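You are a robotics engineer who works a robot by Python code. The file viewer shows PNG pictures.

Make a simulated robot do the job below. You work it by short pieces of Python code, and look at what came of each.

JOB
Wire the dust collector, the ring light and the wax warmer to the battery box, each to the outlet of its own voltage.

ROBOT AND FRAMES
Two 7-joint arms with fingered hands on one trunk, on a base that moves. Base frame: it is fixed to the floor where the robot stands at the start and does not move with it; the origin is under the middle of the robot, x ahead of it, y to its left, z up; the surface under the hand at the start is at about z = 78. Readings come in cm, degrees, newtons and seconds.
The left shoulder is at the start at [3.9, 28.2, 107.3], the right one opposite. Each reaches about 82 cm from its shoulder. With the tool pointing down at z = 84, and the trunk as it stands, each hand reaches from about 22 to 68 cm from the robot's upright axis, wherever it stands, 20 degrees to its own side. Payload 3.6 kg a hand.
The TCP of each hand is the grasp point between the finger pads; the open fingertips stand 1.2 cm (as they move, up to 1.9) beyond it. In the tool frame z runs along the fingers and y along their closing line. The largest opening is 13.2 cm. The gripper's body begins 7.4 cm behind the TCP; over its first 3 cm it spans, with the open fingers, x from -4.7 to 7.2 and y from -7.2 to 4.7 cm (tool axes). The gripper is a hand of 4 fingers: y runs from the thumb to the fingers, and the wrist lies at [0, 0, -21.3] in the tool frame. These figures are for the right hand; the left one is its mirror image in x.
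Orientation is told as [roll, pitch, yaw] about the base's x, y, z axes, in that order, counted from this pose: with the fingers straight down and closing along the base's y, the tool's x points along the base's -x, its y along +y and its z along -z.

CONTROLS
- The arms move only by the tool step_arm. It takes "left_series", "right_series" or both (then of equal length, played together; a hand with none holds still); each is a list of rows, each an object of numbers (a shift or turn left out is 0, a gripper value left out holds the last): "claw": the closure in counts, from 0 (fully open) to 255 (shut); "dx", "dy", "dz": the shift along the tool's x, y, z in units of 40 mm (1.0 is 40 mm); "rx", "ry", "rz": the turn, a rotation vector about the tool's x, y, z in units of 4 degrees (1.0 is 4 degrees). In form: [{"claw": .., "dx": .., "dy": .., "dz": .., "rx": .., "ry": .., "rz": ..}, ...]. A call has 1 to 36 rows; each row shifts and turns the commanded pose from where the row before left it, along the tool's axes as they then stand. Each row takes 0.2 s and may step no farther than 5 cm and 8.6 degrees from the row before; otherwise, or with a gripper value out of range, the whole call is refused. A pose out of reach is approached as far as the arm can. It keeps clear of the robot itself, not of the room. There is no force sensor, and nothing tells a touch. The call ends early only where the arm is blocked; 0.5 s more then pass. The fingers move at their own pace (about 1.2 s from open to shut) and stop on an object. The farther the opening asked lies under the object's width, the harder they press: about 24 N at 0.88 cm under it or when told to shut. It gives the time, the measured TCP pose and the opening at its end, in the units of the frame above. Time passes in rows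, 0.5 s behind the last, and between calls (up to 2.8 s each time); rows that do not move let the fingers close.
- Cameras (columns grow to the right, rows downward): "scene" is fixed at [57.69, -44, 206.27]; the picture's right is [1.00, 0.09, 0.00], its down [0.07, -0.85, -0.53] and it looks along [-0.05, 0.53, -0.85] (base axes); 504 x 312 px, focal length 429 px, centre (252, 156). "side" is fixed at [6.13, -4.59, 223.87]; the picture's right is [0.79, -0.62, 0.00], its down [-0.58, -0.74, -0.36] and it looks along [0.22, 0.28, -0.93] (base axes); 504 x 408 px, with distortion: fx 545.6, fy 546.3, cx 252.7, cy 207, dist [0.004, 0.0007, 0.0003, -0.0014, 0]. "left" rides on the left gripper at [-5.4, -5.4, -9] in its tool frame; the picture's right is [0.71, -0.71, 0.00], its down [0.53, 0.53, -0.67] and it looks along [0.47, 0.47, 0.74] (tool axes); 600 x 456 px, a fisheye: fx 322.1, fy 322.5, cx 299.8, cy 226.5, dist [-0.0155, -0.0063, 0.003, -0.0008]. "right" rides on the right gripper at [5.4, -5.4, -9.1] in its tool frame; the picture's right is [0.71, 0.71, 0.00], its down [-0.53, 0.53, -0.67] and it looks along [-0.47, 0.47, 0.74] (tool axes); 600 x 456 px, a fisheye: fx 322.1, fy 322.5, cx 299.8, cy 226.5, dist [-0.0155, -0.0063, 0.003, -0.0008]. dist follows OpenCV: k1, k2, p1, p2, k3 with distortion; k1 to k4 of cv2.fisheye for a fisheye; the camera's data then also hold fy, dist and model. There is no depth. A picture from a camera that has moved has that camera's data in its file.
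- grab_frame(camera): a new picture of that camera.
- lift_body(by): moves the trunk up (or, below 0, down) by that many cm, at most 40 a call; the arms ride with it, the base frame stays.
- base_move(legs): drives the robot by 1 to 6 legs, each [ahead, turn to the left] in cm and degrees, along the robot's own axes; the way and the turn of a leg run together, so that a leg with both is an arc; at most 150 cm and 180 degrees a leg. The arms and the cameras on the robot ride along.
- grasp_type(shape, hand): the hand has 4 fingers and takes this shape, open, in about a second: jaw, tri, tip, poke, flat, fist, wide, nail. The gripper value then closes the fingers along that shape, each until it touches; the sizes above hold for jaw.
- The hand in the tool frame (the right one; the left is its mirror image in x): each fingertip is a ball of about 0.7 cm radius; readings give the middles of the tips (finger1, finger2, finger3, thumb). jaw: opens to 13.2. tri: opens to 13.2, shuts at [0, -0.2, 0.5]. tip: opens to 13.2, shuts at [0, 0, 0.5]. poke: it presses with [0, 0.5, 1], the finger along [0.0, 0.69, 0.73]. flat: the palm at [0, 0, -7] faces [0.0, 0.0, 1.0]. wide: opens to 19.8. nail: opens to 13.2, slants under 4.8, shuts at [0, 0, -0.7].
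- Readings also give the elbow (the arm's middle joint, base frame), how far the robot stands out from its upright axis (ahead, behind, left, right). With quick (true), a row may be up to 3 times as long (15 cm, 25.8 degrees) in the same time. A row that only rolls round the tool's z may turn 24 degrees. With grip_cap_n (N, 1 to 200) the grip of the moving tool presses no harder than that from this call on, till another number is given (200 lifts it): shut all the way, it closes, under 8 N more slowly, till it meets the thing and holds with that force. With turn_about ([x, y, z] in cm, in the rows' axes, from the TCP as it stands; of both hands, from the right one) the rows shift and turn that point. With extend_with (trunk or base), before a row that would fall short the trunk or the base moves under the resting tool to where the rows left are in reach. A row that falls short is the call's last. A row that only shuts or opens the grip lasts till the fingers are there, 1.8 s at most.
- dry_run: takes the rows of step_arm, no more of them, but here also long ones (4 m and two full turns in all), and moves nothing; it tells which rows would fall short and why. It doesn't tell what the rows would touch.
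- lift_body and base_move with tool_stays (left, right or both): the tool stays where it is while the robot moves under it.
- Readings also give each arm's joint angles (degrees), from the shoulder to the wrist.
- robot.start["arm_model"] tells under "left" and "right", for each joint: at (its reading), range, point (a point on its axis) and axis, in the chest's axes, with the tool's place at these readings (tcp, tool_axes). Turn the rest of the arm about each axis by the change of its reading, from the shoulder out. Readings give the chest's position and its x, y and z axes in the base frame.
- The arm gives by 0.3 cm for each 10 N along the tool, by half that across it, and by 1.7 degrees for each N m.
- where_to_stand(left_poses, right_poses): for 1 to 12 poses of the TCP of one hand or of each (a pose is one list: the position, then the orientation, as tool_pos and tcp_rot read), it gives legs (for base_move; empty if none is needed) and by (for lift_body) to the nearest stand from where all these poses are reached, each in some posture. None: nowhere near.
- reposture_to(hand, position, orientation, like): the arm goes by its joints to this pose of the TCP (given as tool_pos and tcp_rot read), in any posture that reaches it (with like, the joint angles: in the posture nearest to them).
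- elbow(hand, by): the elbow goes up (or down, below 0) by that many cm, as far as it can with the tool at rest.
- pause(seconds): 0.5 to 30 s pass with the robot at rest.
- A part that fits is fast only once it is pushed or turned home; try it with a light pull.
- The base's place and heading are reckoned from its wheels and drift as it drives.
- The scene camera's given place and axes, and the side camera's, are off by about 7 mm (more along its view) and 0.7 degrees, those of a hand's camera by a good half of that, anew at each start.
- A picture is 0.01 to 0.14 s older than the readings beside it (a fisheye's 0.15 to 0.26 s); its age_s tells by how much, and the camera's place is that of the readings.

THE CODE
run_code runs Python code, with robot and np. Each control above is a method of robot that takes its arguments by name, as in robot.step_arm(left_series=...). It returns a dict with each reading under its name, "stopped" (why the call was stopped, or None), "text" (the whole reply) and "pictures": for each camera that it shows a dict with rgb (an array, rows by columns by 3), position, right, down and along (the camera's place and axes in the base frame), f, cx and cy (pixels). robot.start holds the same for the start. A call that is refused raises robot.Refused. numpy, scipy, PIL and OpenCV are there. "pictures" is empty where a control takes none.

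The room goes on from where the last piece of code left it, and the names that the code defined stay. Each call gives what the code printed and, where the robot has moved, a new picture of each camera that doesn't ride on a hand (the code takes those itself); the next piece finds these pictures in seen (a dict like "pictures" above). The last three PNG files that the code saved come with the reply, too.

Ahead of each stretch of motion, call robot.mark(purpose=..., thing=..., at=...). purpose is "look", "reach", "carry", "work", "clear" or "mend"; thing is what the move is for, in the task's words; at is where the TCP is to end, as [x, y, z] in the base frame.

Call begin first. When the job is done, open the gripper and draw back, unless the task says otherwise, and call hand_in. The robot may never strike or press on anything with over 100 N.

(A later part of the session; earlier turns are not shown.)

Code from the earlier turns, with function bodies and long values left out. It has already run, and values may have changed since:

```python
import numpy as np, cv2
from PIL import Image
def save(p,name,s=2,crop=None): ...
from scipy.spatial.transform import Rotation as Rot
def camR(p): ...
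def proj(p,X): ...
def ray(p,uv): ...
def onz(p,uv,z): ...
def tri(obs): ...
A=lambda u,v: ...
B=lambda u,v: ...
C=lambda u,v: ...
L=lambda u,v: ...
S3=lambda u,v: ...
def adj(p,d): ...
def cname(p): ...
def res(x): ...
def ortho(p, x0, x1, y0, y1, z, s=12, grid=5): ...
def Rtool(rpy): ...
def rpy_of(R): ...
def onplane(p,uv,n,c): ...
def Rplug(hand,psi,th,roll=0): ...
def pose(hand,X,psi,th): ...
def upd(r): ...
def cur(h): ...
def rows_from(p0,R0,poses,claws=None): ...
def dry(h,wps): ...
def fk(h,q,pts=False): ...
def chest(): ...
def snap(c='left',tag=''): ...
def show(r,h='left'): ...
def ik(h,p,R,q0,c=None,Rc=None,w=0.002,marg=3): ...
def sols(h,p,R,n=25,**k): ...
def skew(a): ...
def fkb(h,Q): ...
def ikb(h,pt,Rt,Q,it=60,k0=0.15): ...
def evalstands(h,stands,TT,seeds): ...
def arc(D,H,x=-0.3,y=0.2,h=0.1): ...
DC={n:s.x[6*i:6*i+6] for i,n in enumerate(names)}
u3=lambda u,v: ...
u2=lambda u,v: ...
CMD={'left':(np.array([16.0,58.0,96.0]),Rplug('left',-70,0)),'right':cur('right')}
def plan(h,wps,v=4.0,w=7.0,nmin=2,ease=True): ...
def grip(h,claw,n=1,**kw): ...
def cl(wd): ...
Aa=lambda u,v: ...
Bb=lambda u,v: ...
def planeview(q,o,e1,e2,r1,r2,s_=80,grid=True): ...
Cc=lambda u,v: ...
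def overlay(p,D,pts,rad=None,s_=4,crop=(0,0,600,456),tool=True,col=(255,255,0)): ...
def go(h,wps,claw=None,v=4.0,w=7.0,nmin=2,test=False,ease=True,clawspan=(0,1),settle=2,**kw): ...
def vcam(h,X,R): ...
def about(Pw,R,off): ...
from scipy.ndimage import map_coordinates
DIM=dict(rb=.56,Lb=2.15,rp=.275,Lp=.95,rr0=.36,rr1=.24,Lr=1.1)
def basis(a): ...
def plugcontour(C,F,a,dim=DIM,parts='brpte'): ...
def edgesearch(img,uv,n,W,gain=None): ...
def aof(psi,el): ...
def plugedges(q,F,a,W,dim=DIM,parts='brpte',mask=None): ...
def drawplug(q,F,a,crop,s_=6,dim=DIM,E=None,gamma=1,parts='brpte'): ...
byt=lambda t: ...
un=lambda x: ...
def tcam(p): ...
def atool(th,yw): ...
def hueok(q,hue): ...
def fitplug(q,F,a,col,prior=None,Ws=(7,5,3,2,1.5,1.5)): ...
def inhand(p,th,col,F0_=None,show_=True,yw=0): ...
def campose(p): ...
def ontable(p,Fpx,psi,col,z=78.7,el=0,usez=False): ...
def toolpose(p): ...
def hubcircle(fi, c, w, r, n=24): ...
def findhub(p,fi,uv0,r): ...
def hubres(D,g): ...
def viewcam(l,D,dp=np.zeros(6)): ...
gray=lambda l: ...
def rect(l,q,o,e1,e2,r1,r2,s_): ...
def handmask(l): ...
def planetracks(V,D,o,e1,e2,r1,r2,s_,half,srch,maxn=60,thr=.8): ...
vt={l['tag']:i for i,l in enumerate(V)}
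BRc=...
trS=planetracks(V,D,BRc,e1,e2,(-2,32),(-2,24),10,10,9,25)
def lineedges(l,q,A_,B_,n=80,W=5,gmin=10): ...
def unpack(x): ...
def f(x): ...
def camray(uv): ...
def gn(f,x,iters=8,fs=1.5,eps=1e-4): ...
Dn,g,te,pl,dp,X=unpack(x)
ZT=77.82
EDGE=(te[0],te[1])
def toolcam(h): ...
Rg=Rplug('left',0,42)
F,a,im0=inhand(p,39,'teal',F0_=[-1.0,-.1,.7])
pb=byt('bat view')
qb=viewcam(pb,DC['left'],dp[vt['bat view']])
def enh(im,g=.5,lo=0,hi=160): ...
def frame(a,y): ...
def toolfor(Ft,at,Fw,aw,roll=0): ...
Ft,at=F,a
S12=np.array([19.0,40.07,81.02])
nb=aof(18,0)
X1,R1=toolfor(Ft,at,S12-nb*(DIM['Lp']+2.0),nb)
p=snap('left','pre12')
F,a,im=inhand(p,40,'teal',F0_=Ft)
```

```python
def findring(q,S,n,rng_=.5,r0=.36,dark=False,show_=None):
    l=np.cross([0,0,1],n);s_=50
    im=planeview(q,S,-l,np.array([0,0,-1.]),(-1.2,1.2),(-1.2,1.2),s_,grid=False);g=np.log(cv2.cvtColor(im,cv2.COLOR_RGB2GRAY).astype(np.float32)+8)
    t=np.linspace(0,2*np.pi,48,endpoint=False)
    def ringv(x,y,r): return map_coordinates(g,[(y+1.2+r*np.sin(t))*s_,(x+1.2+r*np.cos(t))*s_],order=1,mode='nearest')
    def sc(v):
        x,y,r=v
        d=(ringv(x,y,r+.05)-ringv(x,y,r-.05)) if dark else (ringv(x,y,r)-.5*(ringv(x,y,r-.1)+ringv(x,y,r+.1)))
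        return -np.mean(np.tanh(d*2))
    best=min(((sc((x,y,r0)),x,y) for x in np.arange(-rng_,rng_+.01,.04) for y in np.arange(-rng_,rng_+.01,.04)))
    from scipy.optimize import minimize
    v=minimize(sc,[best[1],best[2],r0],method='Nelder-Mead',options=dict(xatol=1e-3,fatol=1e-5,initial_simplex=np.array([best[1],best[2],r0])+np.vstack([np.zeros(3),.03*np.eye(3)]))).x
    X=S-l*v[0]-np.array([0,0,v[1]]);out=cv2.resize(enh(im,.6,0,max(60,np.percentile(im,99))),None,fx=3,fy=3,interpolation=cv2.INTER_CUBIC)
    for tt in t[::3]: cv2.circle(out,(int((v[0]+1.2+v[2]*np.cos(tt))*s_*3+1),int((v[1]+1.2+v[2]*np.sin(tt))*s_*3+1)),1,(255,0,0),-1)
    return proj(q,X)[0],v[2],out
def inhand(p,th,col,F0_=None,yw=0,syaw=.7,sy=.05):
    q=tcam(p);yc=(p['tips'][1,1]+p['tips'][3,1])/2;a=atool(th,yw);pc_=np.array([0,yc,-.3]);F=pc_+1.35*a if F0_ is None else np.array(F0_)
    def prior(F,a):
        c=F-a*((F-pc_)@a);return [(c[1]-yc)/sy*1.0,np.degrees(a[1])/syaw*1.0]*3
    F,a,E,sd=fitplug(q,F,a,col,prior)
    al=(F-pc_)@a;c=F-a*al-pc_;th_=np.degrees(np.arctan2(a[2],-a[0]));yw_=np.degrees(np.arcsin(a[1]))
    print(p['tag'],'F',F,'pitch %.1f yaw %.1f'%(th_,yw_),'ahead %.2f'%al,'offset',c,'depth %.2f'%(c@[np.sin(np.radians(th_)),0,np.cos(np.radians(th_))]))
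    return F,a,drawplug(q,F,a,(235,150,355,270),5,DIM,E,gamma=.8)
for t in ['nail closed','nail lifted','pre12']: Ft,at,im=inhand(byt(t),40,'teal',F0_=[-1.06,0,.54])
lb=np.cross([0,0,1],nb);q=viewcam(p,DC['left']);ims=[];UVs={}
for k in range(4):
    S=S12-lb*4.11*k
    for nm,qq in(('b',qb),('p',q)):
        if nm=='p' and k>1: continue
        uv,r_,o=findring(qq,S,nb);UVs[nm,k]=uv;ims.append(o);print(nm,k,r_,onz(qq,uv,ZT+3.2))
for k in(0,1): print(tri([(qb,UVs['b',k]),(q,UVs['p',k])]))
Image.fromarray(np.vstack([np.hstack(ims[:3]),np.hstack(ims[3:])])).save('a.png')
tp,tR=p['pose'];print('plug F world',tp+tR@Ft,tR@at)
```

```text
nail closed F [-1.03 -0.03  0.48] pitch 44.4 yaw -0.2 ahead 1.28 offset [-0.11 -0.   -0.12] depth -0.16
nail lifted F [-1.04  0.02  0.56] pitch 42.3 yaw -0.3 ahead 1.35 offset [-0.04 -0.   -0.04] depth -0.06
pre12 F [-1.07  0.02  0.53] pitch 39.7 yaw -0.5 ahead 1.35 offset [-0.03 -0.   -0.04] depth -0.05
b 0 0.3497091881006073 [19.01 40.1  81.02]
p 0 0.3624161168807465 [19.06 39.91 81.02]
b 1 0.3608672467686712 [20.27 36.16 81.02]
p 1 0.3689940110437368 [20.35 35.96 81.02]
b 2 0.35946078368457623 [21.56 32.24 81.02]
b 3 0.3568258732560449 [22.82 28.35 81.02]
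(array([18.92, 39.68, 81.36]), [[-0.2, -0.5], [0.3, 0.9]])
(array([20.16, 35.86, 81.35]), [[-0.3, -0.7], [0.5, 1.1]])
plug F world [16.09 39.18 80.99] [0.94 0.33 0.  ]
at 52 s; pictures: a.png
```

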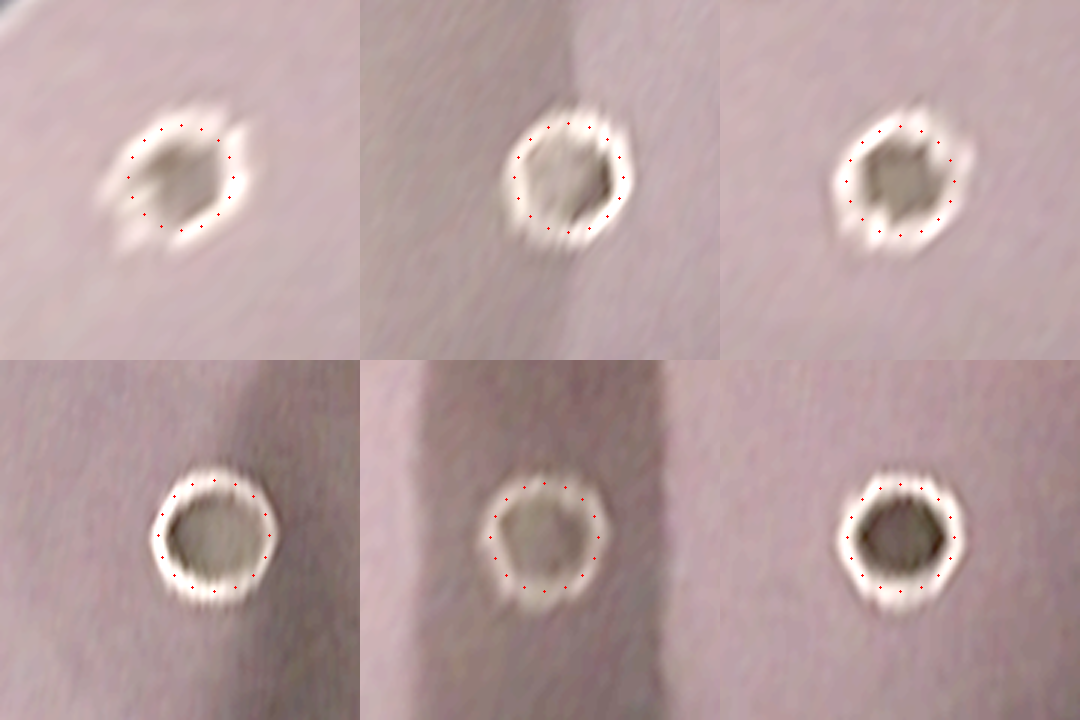

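```python
def BA(V,tracks,D,fitD=True,edge=True,stale=('above teal','hover teal','at teal'),extra=None,nx=0,x_extra=None,iters=6):
    nV=len(V);nT=len(tracks)
    OV=np.array([v for t in tracks for v,_ in t[1]]);OT=np.array([k for k,t in enumerate(tracks) for _ in t[1]]);OU=np.array([u for t in tracks for _,u in t[1]])
    sig=np.array([[.15]*3+[.15]*3 if l['tag'] in stale else [.06]*3+[.06]*3 for l in V]);D0=D.copy()
    A0=np.array([EDGE[0],50,ZT]);dd=np.array([EDGE[1],1,0.])
    if edge:
        TE={i:lineedges(l,viewcam(l,D),A0-dd*45,A0+dd*45,70,3,25) for i,l in enumerate(V)};RAY={i:np.array([camray(u) for u in v]) for i,v in TE.items()}
    un=lambda x:(x[:6],x[6:9],x[9:9+6*nV].reshape(nV,6),x[9+6*nV:9+6*nV+3*nT].reshape(nT,3),x[9+6*nV+3*nT:])
    def f(x):
        D,te,dp,X,xe=un(x);cams=[viewcam(l,D,dp[i]) for i,l in enumerate(V)];r=np.zeros((len(OV),2));out=[]
        for i in range(nV):
            m=OV==i
            if m.any(): r[m]=proj(cams[i],X[OT[m]])-OU[m]
            if edge and len(TE[i]):
                nrm=np.cross([te[1],1,0],np.array([te[0],50,te[2]])-cams[i]['position']);out.append(RAY[i]@camR(cams[i])@nrm/np.linalg.norm(nrm)*322/.8)
        out+=[r.ravel()/.4,(D-D0)/np.array([.03,.04,.06,.05,.05,.07])*(1 if fitD else 100),(dp/sig).ravel(),(te-[EDGE[0],EDGE[1],ZT])/[.5,.02,.04]]
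        if extra: out.append(extra(X,cams,xe))
        return np.concatenate(out)
    x0=np.r_[D,EDGE,ZT,np.zeros(6*nV),np.concatenate([t[0] for t in tracks]),x_extra if x_extra is not None else []]
    x,sd,r=gn(f,x0,iters);print('BA med res',np.median(np.abs(r)),'outl',np.mean(np.abs(r)>3))
    return un(x),un(sd)
V2=[byt(t) for t in['hover teal','at teal3','pivot52','regrip open','regrip low','bat view','nail hover','nail low','nail lifted','pre12']];D=DC['left']
Xs=np.array([t[0] for t in trS]);Xn=X[:len(trS)];c_=Xn.mean(0);nS=np.linalg.svd(Xn-c_)[2][2];e1=np.cross(nS,[0,0,1]);e1*=np.sign(e1[1])/np.linalg.norm(e1);e2=np.cross(nS,e1);e2*=np.sign(e2[2]);oS=BRc-nS*((BRc-c_)@nS)
STAND=(oS,e1,e2)
tS=planetracks(V2,D,oS,e1,e2,(-2,42),(-2,24),10,10,7,20)
_pt=planetracks
import inspect
def facetracks(V,S,n,r1,minobs=2):
    return planetracks2(V,DC['left'],S,-np.cross([0,0,1],n),np.array([0,0,-1.]),r1,(-4,4),25,12,9,25,.8)
src='''
def planetracks2(V,D,o,e1,e2,r1,r2,s_,half,srch,maxn=60,thr=.8,minobs=2):
    Rr=[rect(l,viewcam(l,D),o,e1,e2,r1,r2,s_) for l in V];tr=[]
    nn=np.cross(e1,e2)
    OKs=[cv2.erode(ok.astype(np.uint8),np.ones((2*half+5,2*half+5),np.uint8),borderValue=0) for _,ok in Rr]
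    used=np.zeros(Rr[0][0].shape,np.uint8)
    for ri in np.argsort([-float(k.sum()) for k in OKs])[:3]:
        im=cv2.GaussianBlur(Rr[ri][0],(0,0),1.5);m=OKs[ri]*(1-used);b=half+srch+1;m[:b]=0;m[-b:]=0;m[:,:b]=0;m[:,-b:]=0
        c=cv2.goodFeaturesToTrack(im,maxn,.08,half,mask=m,blockSize=half)
        if c is None: continue
        for x,y in c[:,0].astype(int):
            T_=im[y-half:y+half+1,x-half:x+half+1];obs=[]
            for vi,l in enumerate(V):
                if not OKs[vi][y,x]: continue
                S=cv2.GaussianBlur(Rr[vi][0],(0,0),1.5)[y-half-srch:y+half+srch+1,x-half-srch:x+half+srch+1]
                M=cv2.matchTemplate(S,T_,cv2.TM_CCOEFF_NORMED);j,i=np.unravel_index(M.argmax(),M.shape)
                if M[j,i]<thr or min(i,j)==0 or max(i,j)==2*srch: continue
                dx=.5*(M[j,i-1]-M[j,i+1])/(M[j,i-1]-2*M[j,i]+M[j,i+1]);dy=.5*(M[j-1,i]-M[j+1,i])/(M[j-1,i]-2*M[j,i]+M[j+1,i])
                X=o+(r1[0]+(x+i-srch+dx)/s_)*e1+(r2[0]+(y+j-srch+dy)/s_)*e2;obs.append((vi,proj(viewcam(l,D),X)[0]))
            if len(obs)>=minobs: tr.append((o+(r1[0]+x/s_)*e1+(r2[0]+y/s_)*e2,obs));cv2.circle(used,(int(x),int(y)),half,1,-1)
    return tr
'''
exec(src)
tF=facetracks([V2[5],V2[9]],S12,nb,(-3,15));tF=[(X_,[([5,9][v],u) for v,u in o]) for X_,o in tF]
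tR_=[(S12-lb*4.11*k,[(5,UVs['b',k])]+([(9,UVs['p',k])] if k<2 else [])) for k in range(4)]
print(len(tS),len(tF))
def extra(X,cams,xe):
    n=aof(xe[0],0);R4=X[:4];return np.r_[(X[:4+len(tF)]@n-xe[1])/.02,(R4[:,2]-R4[:,2].mean())/.01,np.diff(np.diff(R4@lb))/.01]
(Dn,te,dp2,X2,xe),sds=BA(V2,tR_+tF+tS,D,extra=extra,x_extra=[18,30.45])
print(Dn,te,xe);print(X2[:4],sds[3][0]);print(dp2)
```

```text
64 10
BA med res 0.15897192524469972 outl 0.011310084825636193
[-0.16 -0.31 -0.63  0.16  0.   -0.21] [ 9.69 -0.39 77.83] [18.11 30.32]
[[18.92 39.68 81.31]
 [20.17 35.86 81.3 ]
 [21.42 32.04 81.3 ]
 [22.67 28.23 81.3 ]] [0.04 0.07 0.07]
[[-0.   -0.07  0.18  0.12  0.02 -0.03]
 [-0.02  0.06 -0.   -0.01  0.    0.  ]
 [ 0.06 -0.13 -0.04  0.07  0.07 -0.1 ]
 [ 0.07  0.05 -0.06 -0.05  0.   -0.  ]
 [ 0.01 -0.02  0.01 -0.05 -0.03  0.03]
 [-0.02  0.02  0.07  0.03 -0.01 -0.01]
 [-0.05 -0.01  0.04  0.03 -0.    0.02]
 [-0.01 -0.03 -0.   -0.02 -0.03 -0.01]
 [ 0.    0.03 -0.03 -0.03  0.    0.04]
 [-0.03  0.   -0.02  0.02  0.    0.02]]
at 52 s; pictures: none, as the robot has not moved
```

```python
DC['left']=Dn.copy();ZS=81.31;S12=X2[0].copy();nb=aof(18.1,0);lb=np.cross([0,0,1],nb)
SB={'12':S12,'9':X2[1].copy(),'24':X2[2].copy(),'5':X2[3].copy()}
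def relmove(h,p,Ft,at,Fw,aw,rot=True,roll=0):
    # command that brings the plug (seen in picture p) to Fw, aw; static arm error carried over
    tp,tR=p['pose'];Xc,Rc_=CMD[h]
    X,R=toolfor(Ft,at,Fw,aw,roll)
    if not rot: R=tR;X=np.array(Fw)-R@Ft
    return X+(Xc-tp),R@tR.T@Rc_
p['pose']=(p['pose'][0]+dp2[9,:3],p['pose'][1])
Ft,at,_=inhand(p,40,'teal',F0_=Ft)
X1,R1=relmove('left',p,Ft,at,S12-nb*(DIM['Lp']+.4),nb);print(X1,rpy_of(R1))
go('left',[(X1,R1)],v=.7,settle=3)
def aim(col,S,n,tag='aim',dark=False,r0=.36,th=None,z=None):
    global Ft,at,p
    p=snap('left',tag);q=viewcam(p,DC['left']);tp,tR=p['pose']
    Ft,at,im=inhand(p,np.degrees(np.arctan2(at[2],-at[0])),col,F0_=Ft)
    uv,r_,o=findring(q,S,n,dark=dark,r0=r0);Sz=onz(q,uv,S[2]);Sp=onplane(q,uv,n,n@S);l=np.cross([0,0,1],n)
    Fw=tp+tR@Ft;aw=tR@at;ball=Fw+aw*(DIM['Lp']-.25);B=np.array([n,l,[0,0,1]])
    print(' socket by height',B@(Sz-S),'by plane',B@(Sp-S),'r %.2f'%r_)
    print(' ball-S (along,left,up)',B@(ball-S),' vs seen',B@(ball-Sz),'heading err %.1f el %.1f'%(np.degrees(np.arcsin(aw@l)),np.degrees(np.arcsin(aw[2]))))
    big=cv2.resize(enh(p['rgb'][110:290,200:380],.7,0,220),None,fx=5,fy=5,interpolation=cv2.INTER_CUBIC)
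    side=np.zeros((900,600,3),np.uint8);side[:600]=im;side[600:900,:300]=cv2.resize(o,(300,300))
    Image.fromarray(np.hstack([big,side])).save('a.png');return Sz
Sz=aim('teal',S12,nb)
```

```text
pre12 F [-1.03  0.02  0.56] pitch 39.7 yaw -0.5 ahead 1.35 offset [ 0. -0.  0.] depth 0.01
[16.66 38.86 81.15] [ -0.04 -39.54  18.51]
stopped: None | t 53.3 left [16.66, 38.96, 81.18] [0.0, -39.5, 18.7] w 0.99 q [-20.1, 24.5, -17.2, 119.0, 4.1, -54.0, 110.3] elbow [-25.27, 32.59, 99.69] chest [-3.38, -1.88, 127.21]
["left joints allow a turn about the tool's z of: [360.0, -80.0]"]
  lag [-0.    0.1   0.03] [0.02 0.05 0.22] tips [[-8.6, 0.06, -0.25], [0.01, 1.14, -0.57], [8.43, -0.05, -0.09], [-0.02, -1.07, -0.77]]
aim F [-1.04  0.02  0.56] pitch 39.2 yaw -0.4 ahead 1.35 offset [ 0. -0.  0.] depth 0.01
 socket by height [0.08 0.04 0.  ] by plane [-0.   -0.08  0.22] r 0.34
 ball-S (along,left,up) [-0.61  0.01  0.1 ]  vs seen [-0.68 -0.02  0.1 ] heading err 0.2 el 0.2
at 53 s; pictures: scene, side, a.png
```

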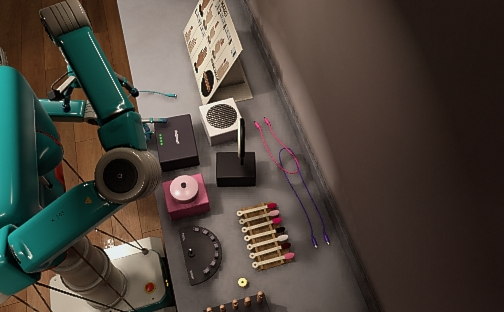

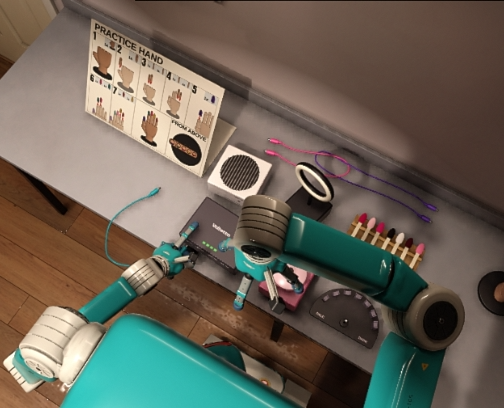

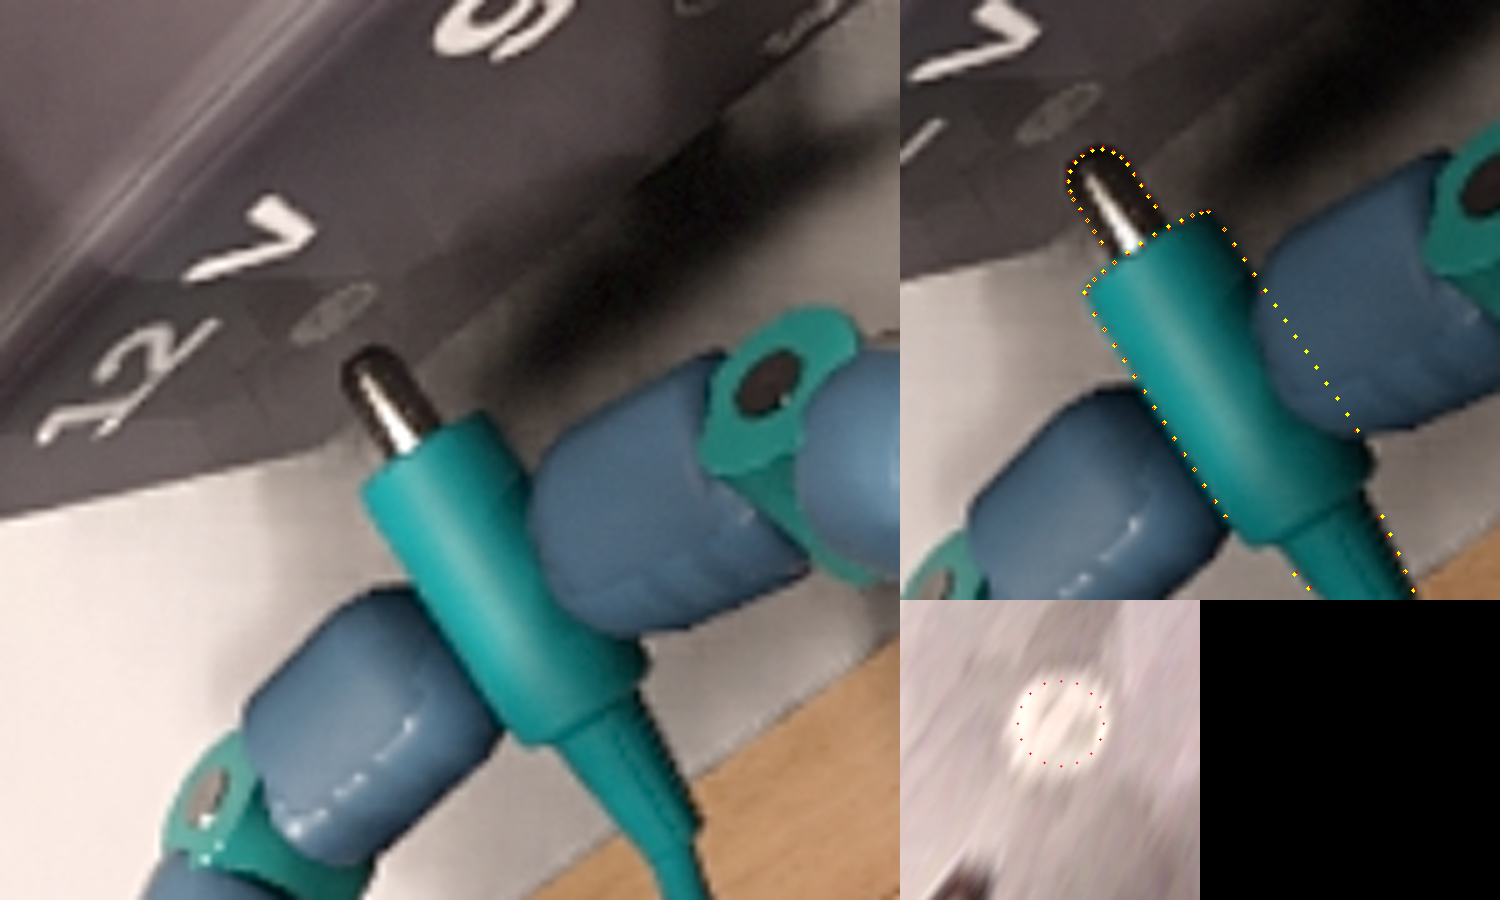

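```python
robot.mark(purpose="work",thing="teal plug into the 12 V outlet",at=list(CMD['left'][0]+nb*1.45))
def shift(d,v=.3,settle=2,**kw): return go('left',[(CMD['left'][0]+np.array(d),CMD['left'][1])],v=v,nmin=1,settle=settle,**kw)
shift(nb*.95+[0,0,-.05])
Sz=aim('teal',S12,nb,'in half')
```

```text
stopped: None | t 54.8 left [17.51, 39.15, 81.13] [-0.1, -39.5, 18.7] w 0.97 q [-18.4, 24.1, -17.0, 117.9, 4.5, -54.6, 110.0] elbow [-24.28, 32.85, 99.44] chest [-3.37, -1.87, 127.21]
["left joints allow a turn about the tool's z of: [360.0, -80.0]"]
  lag [-0.05 -0.01  0.03] [-0.05  0.02  0.15] tips [[-8.6, 0.06, -0.25], [0.01, 1.14, -0.57], [8.67, 0.0, -0.24], [0.0, -0.95, -0.84]]
in half F [-0.81  0.1   0.68] pitch 27.3 yaw 0.0 ahead 1.17 offset [0.23 0.01 0.44] depth 0.50
 socket by height [-0.1  -0.16  0.  ] by plane [-0.    0.06 -0.41] r 0.25
 ball-S (along,left,up) [ 0.25  0.08 -0.02]  vs seen [ 0.35  0.23 -0.02] heading err 0.6 el 12.2
at 55 s; pictures: scene, side, a.png
```

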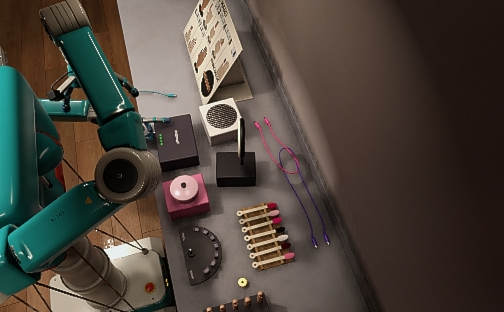

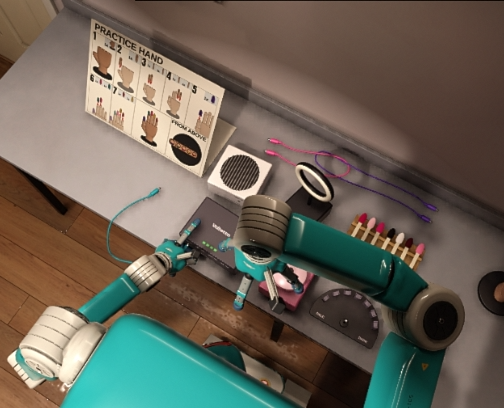

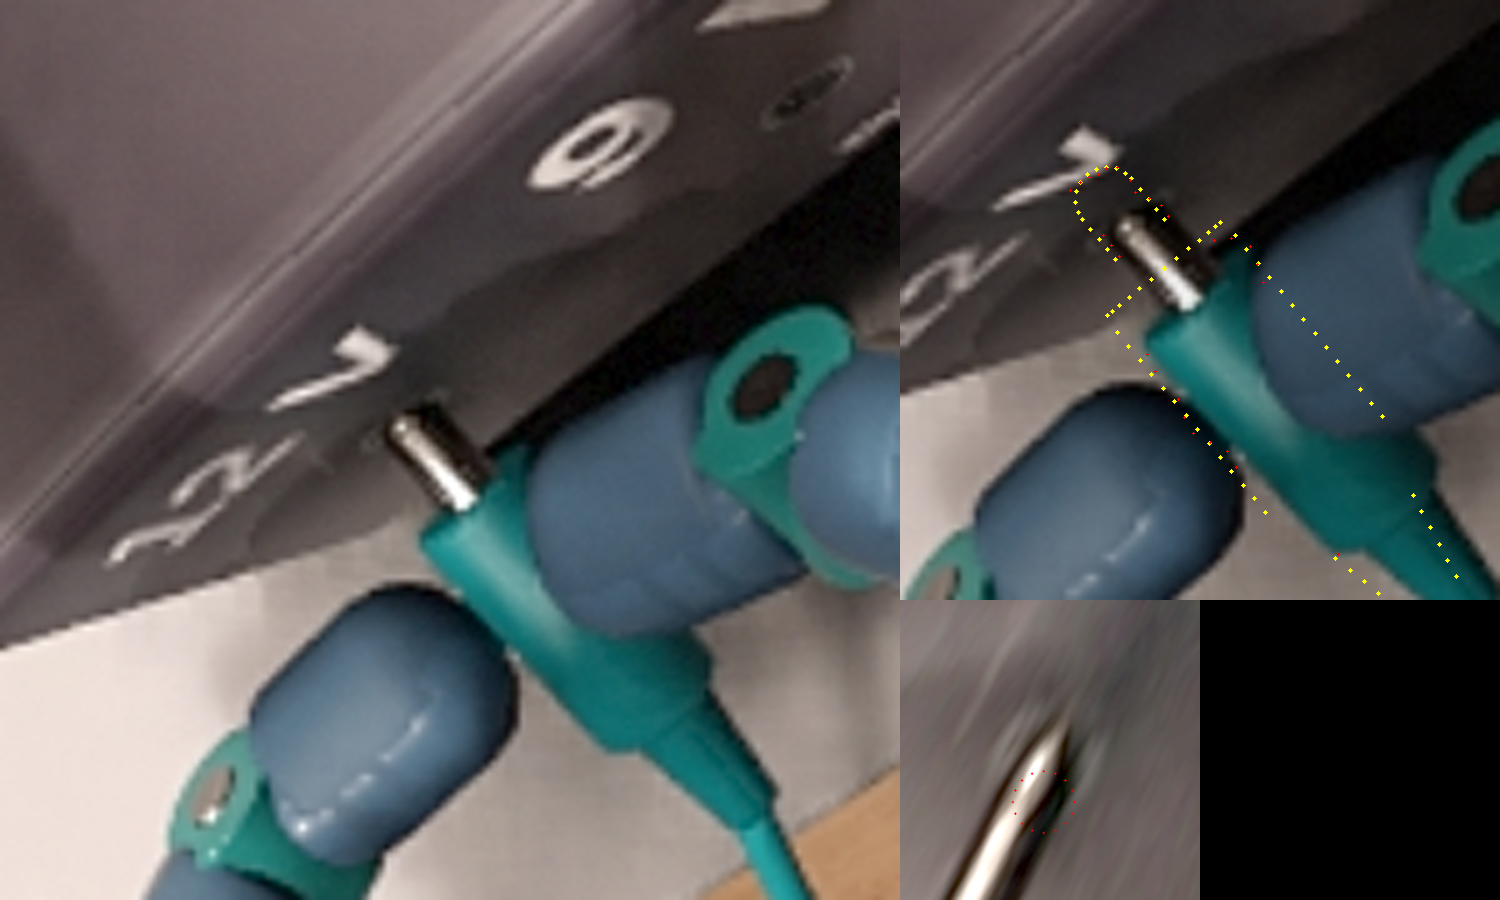

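```python
q=tcam(p)
uvF=np.array([235+(1200-900)/5-.5,150+(297)/5-.5]);F_=onplane(q,uvF,[0,1,0],0.05);print(F_)
uvT=np.array([200+410/5-.5,110+430/5-.5]);uvE=np.array([200+752/5-.5,110+815/5-.5]);B_=onplane(q,uvT,[0,1,0],.05);E_=onplane(q,uvE,[0,1,0],.05);print(B_,E_,np.linalg.norm(B_-E_))
a_=(B_-E_)/np.linalg.norm(B_-E_);F_,a_,E,sd=fitplug(q,F_,a_,'teal',None,Ws=(4,3,2,1.5));print(F_,a_,np.degrees(np.arctan2(a_[2],-a_[0])),np.degrees(a_[1]))
im=drawplug(q,F_,a_,(235,150,375,290),7,DIM,E,gamma=.6);Image.fromarray(im).save('a.png')
tp,tR=p['pose'];Bm=np.array([nb,lb,[0,0,1]]);print('ball',Bm@(tp+tR@(F_+a_*.71)-S12),'F',Bm@(tp+tR@F_-S12),Bm@tR@a_)
qq=viewcam(p,DC['left']);uv,r_,o=findring(qq,SB['9'],nb);print(Bm@(onz(qq,uv,ZS)-SB['9']),r_);print(proj(qq,S12))
save(enh(p['rgb'],.6,0,120),'b.png',20,(260,175,310,225))
```

```text
[-0.46  0.05  0.57]
[-1.17  0.05  0.79] [ 2.77  0.05 -0.8 ] 4.2529163760294
[-0.31  0.24  0.9 ] [-0.91  0.03  0.42] 24.805210378686606 1.749064501454215
ball [-0.01  0.23 -0.48] F [-0.69  0.2  -0.66] [0.97 0.04 0.25]
[-0.01 -0.01  0.01] 0.36215487335784535
[[280.2  193.31]]
at 55 s; pictures: a.png, b.png
```

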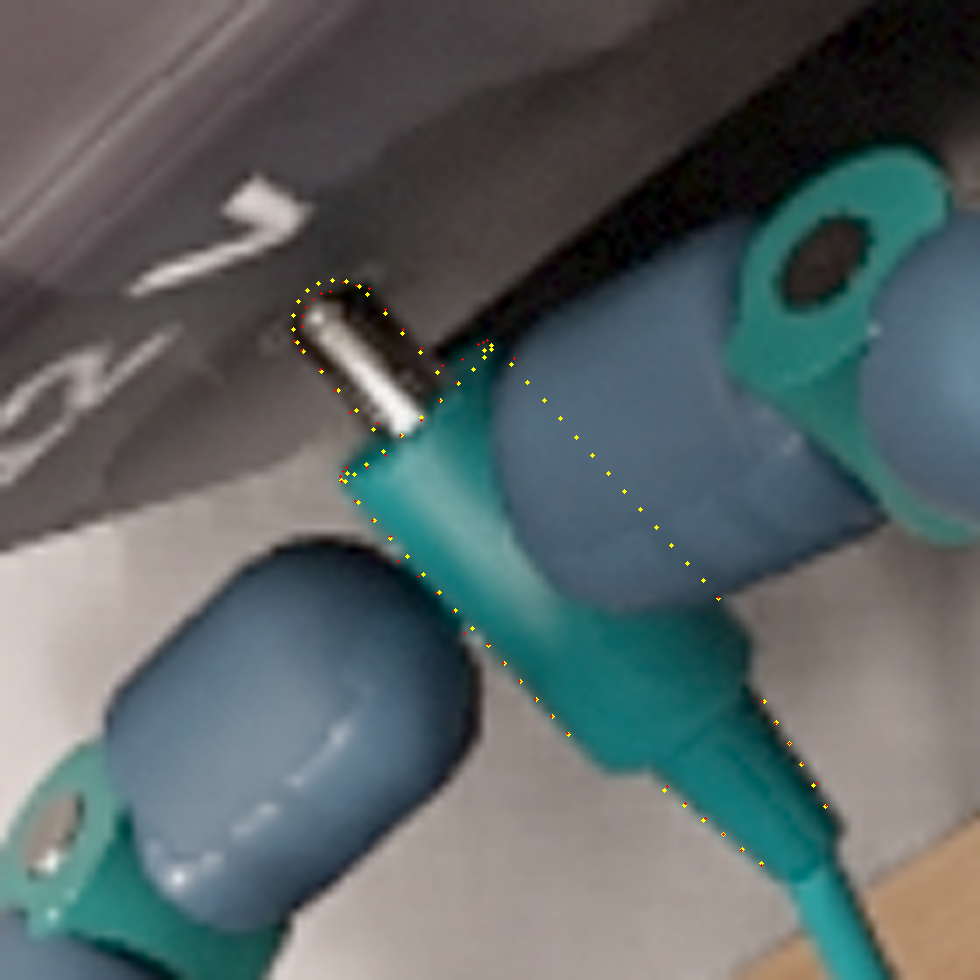

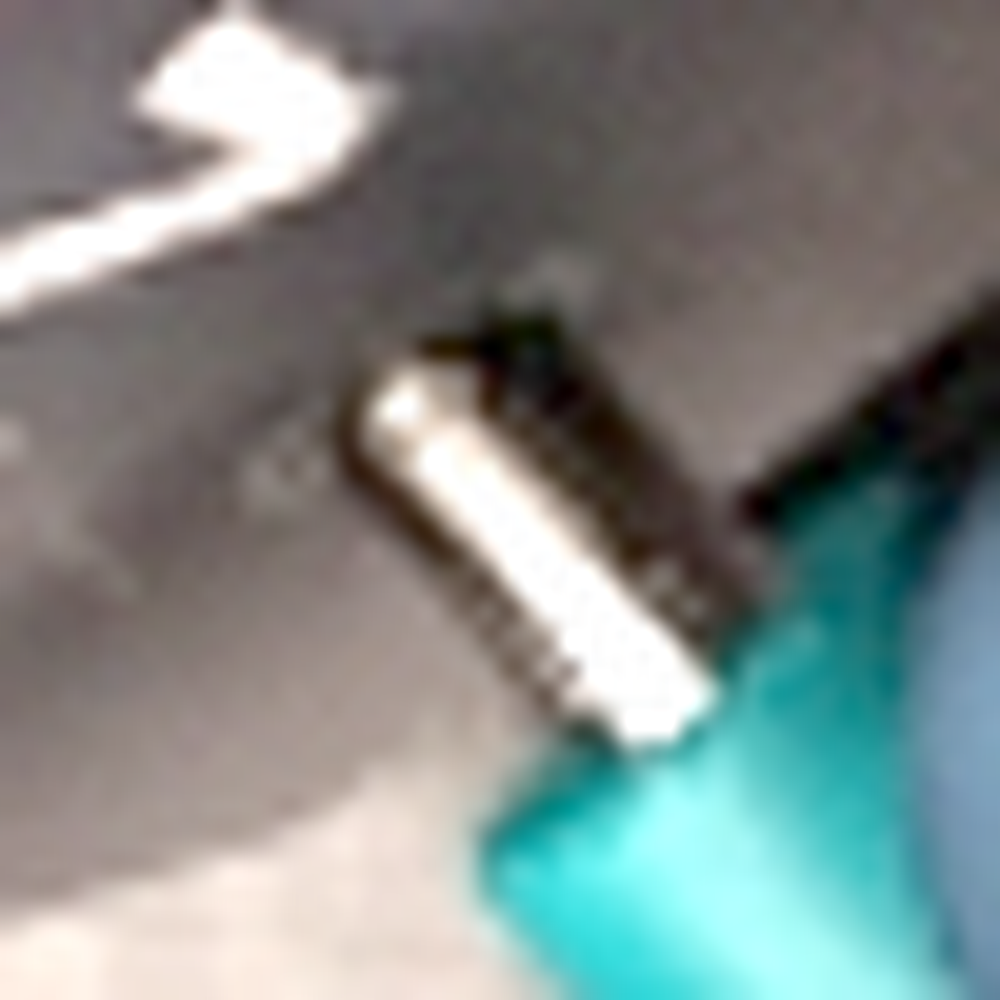

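```python
robot.mark(purpose="mend",thing="teal lead's first plug",at=[13.6,50.2,78.4])
Ft=np.array([-.6,0,.42]);at=atool(25,0)
X0,R0=CMD['left']
Xs,Rs=toolfor(Ft,at,[14.9,50.6,ZT+.75],aof(12,0));print(Xs,rpy_of(Rs))
go('left',[(X0-nb*1.0+[0,0,.2],R0),([14.6,45.5,81.0],Rplug('left',16,36)),([14.2,50.3,79.3],Rplug('left',12,30))],v=1.6,settle=2)
p=snap('left','back');Ft,at,im=inhand(p,22,'teal',F0_=[-.5,.05,.6]);Image.fromarray(im).save('a.png');save(p,'left.png',2)
```

```text
[14.19 50.45 78.7 ] [  0. -25.  12.]
stopped: None | t 58.1 left [14.26, 50.52, 79.33] [-0.3, -30.1, 12.2] w 0.0 q [-12.0, 45.3, -13.5, 104.9, 36.0, -50.1, 98.2] elbow [-23.82, 43.37, 105.07] chest [-3.37, -1.87, 127.3]
["left joints allow a turn about the tool's z of: [360.0, -140.0]"]
  lag [0.06 0.22 0.03] [-0.23 -0.15  0.05] tips [[-7.93, 0.02, 0.18], [-0.03, 0.47, -0.77], [8.27, 0.03, 0.13], [-0.02, -0.31, -0.7]]
back F [-0.58  0.08  0.58] pitch 20.7 yaw -0.0 ahead 0.85 offset [ 0.22 -0.    0.58] depth 0.62
at 58 s; pictures: scene, side, a.png, left.png
```

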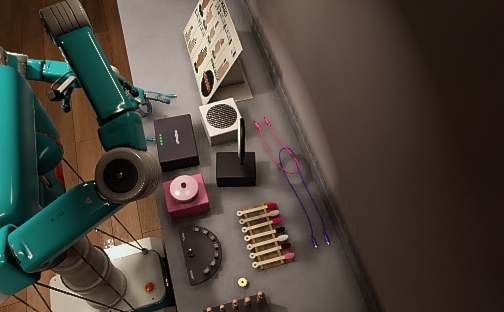

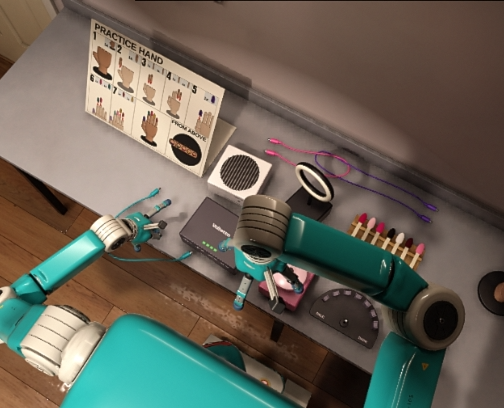

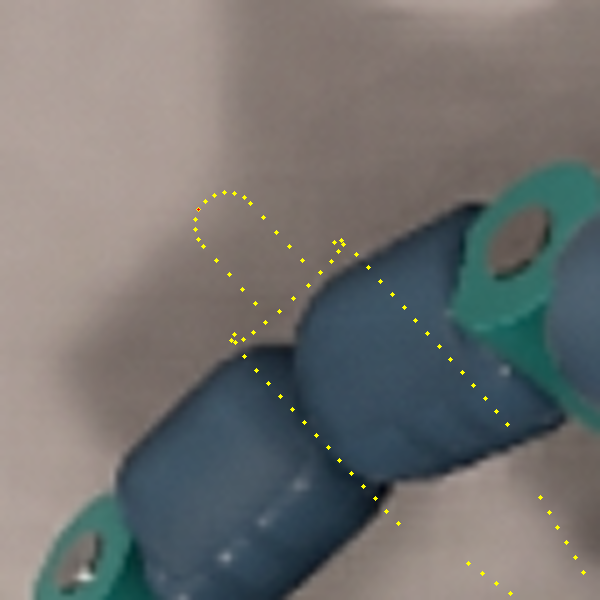

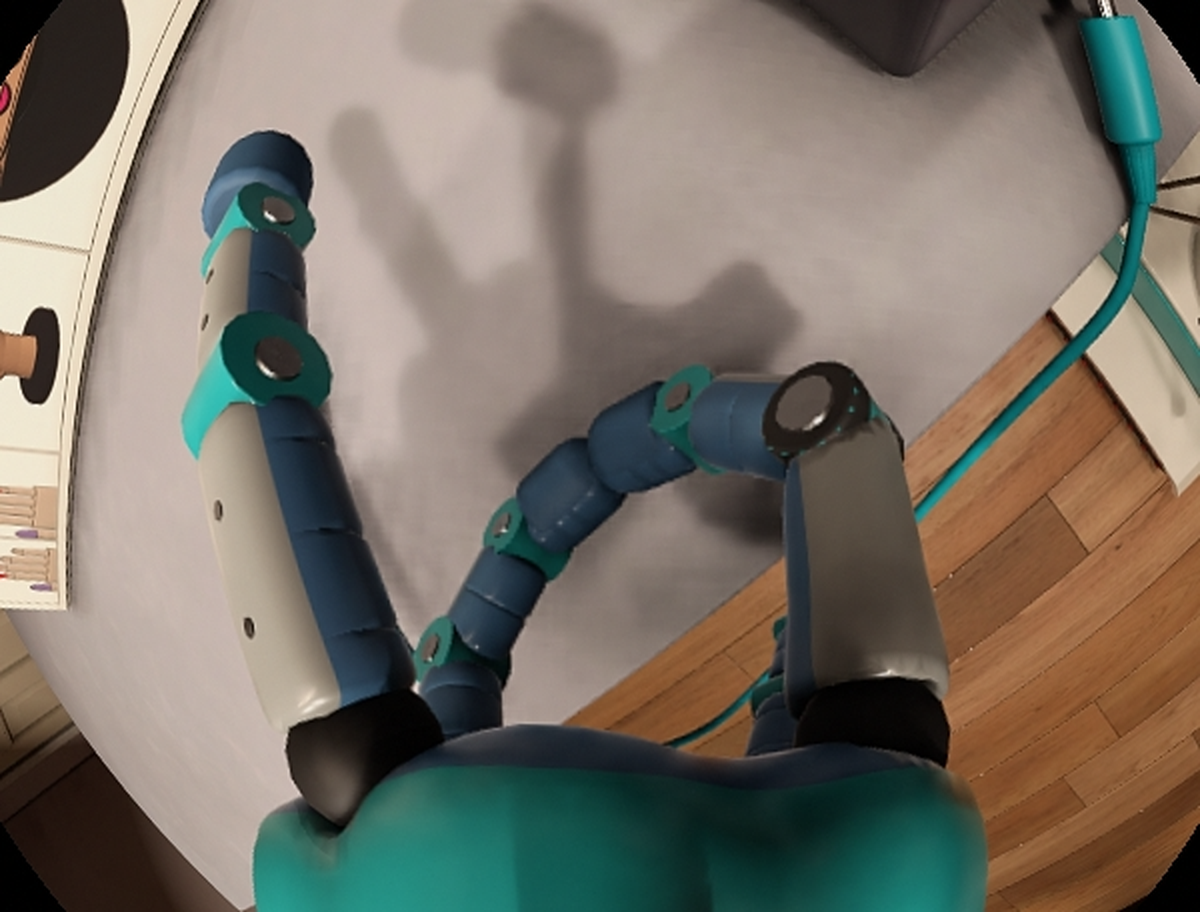

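```python
q=viewcam(p,DC['left'])
uvF=u2(1108,18);uvE=u2(1143,203)
for z in (ZS-.2,ZT+.6):
    F_=onz(q,uvF,z);E_=onz(q,uvE,z);print(z,Bm@(F_-S12),Bm@(E_-S12),np.linalg.norm(F_-E_))
F_=onz(q,uvF,ZS-.1);a_=F_-onz(q,uvE,ZS-.6);F_,a_,E,sd=fitplug(q,F_,a_,'teal',None,Ws=(5,4,3,3,2.5,2.5));print(Bm@(F_-S12),Bm@a_)
Image.fromarray(drawplug(q,F_,a_,(490,0,600,130),7,DIM,E,gamma=.6)).save('a.png')
ps=snap('side');save(ps,'b.png',10,(150,210,240,290));pr=snap('right');save(pr,'c.png',10,(310,110,400,200))
```

```text
81.11 [-1.66  0.07 -0.2 ] [-3.9   1.82 -0.2 ] 2.8486881107810653
78.41999999999999 [-1.76 -1.65 -2.89] [-4.66  0.6  -2.89] 3.673289777322288
[-1.65  0.08 -0.15] [ 0.82 -0.5   0.29]
at 58 s; pictures: a.png, b.png, c.png
```

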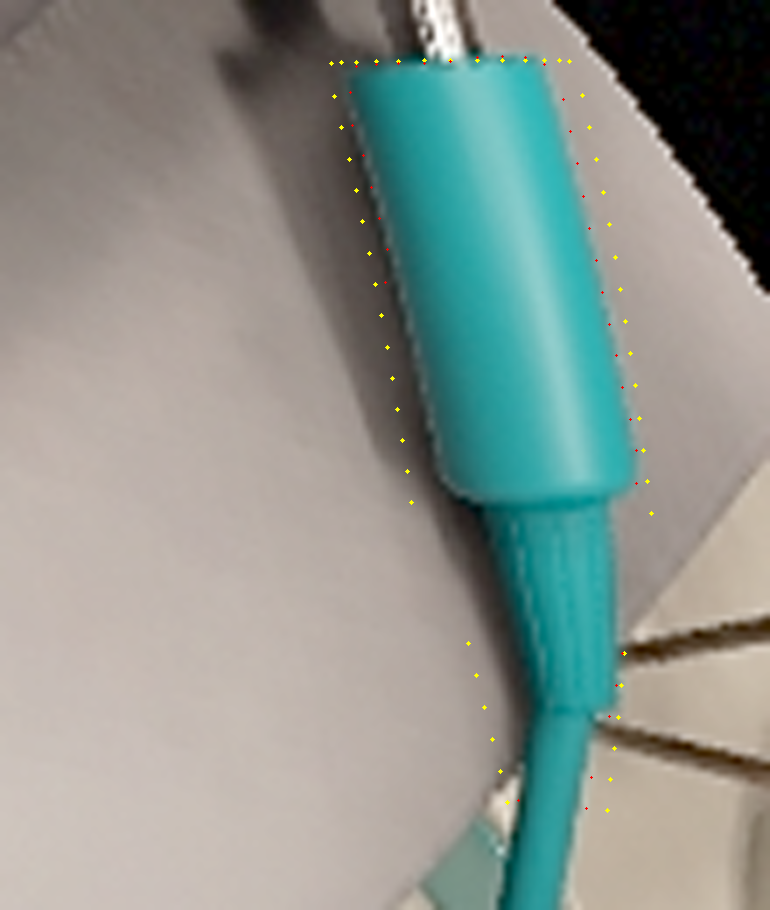

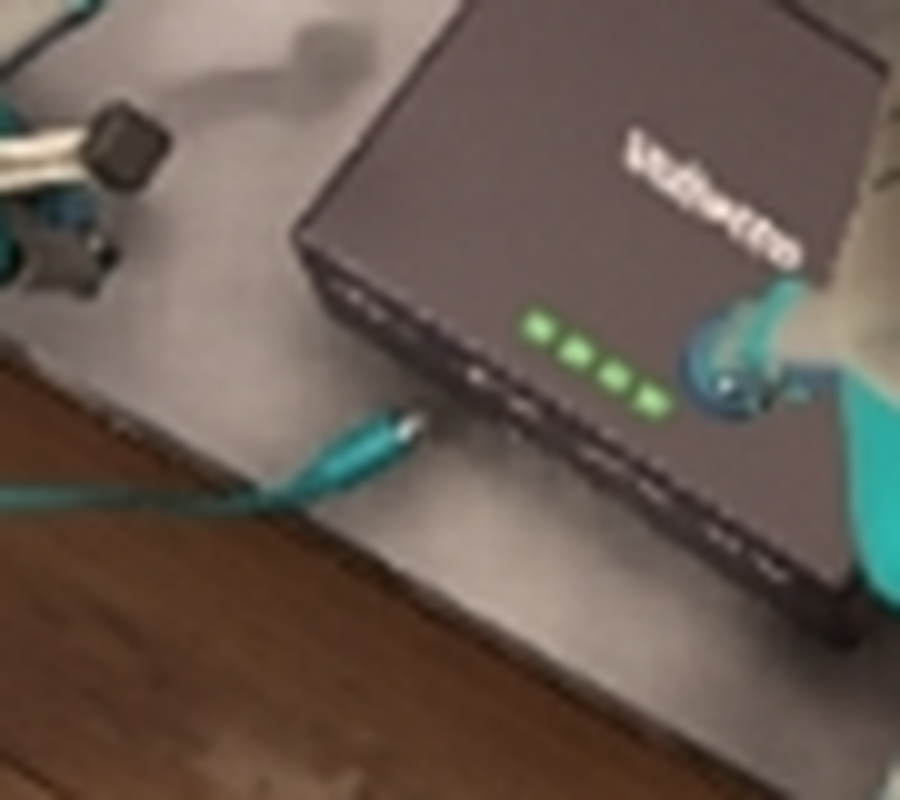

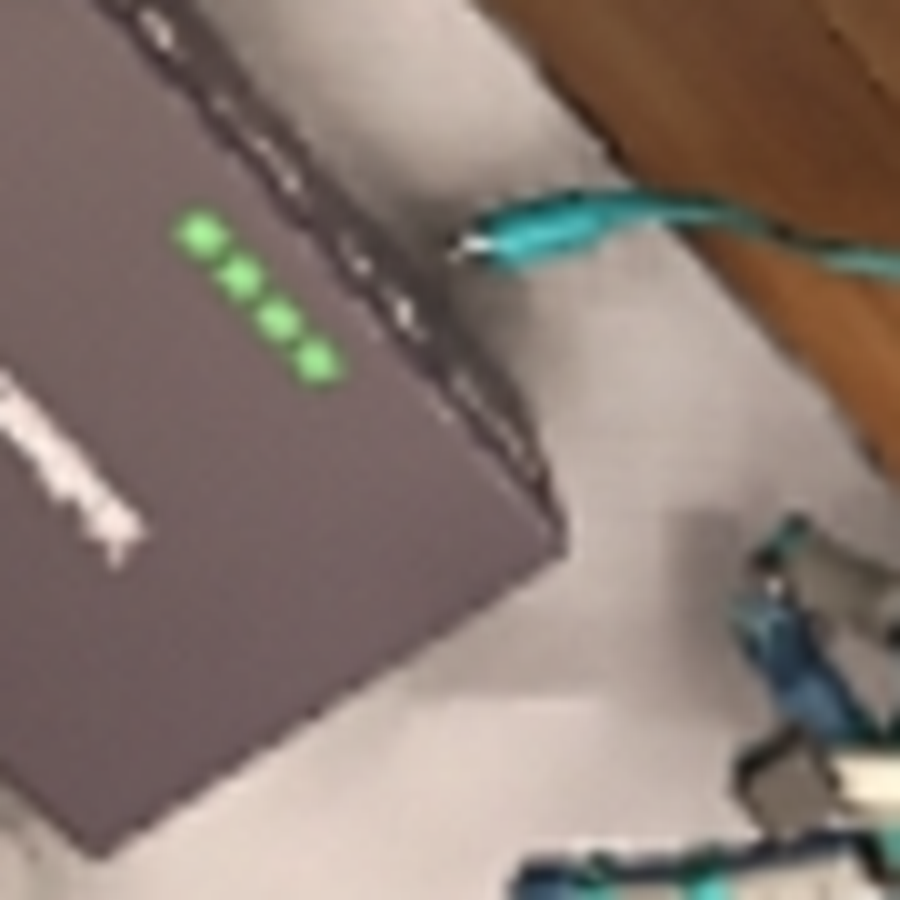

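```python
FA=S12-nb*1.76-lb*1.65;FA[2]=ZT+.6;aA=aof(-19.5,0);print(FA,FA-aA*1.4)
robot.mark(purpose="mend",thing="teal lead's first plug",at=[16.3,38.1,78.2])
Rg=Rplug('left',-10,44)
wp=[([13.8,47.5,82],Rplug('left',8,38)),([15.9,38.2,81.2],Rg)]
go('left',wp,v=2.5,test=True)
go('left',wp,v=2.5,claw=cl(2.5),clawspan=(0,.4),settle=3)
p=snap('left','above A');save(p,'left.png',2)
q=viewcam(p,DC['left']);F_,a_,E,sd=fitplug(q,FA,aA,'teal',lambda F,a:[(F[2]-ZT-.6)/.05,a[2]/.03],Ws=(9,7,5,3,2,1.5));print(F_,a_)
c=proj(q,F_-a_)[0].astype(int);Image.fromarray(drawplug(q,F_,a_,(c[0]-60,c[1]-60,c[0]+60,c[1]+60),6,DIM,E,gamma=.7)).save('a.png')
```

```text
[17.76 37.56 78.42] [16.44 38.03 78.42]
9 every row is in reach
left fingertips at the last pose, as now bent (base frame): [[21.6, 37.2, 86.5], [15.5, 38.8, 81.7], [10.1, 39.3, 75.4], [15.3, 37.9, 81.7]]
stopped: None | t 60.6 left [15.9, 38.33, 81.28] [0.1, -43.8, -10.0] w 2.48 q [-16.5, 46.3, -24.1, 114.0, 36.8, -33.1, 84.6] elbow [-26.35, 42.47, 105.73] chest [-3.39, -1.92, 127.35]
["left joints allow a turn about the tool's z of: [360.0, -140.0]"]
  lag [0.   0.13 0.08] [0.11 0.18 0.07] tips [[-9.61, -0.03, -0.94], [0.08, 1.9, -0.71], [9.59, 0.07, -0.92], [-0.01, -1.96, -0.68]]
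[17.92 38.23 78.4 ] [ 1.   -0.07 -0.03]
at 61 s; pictures: scene, side, left.png, a.png
```

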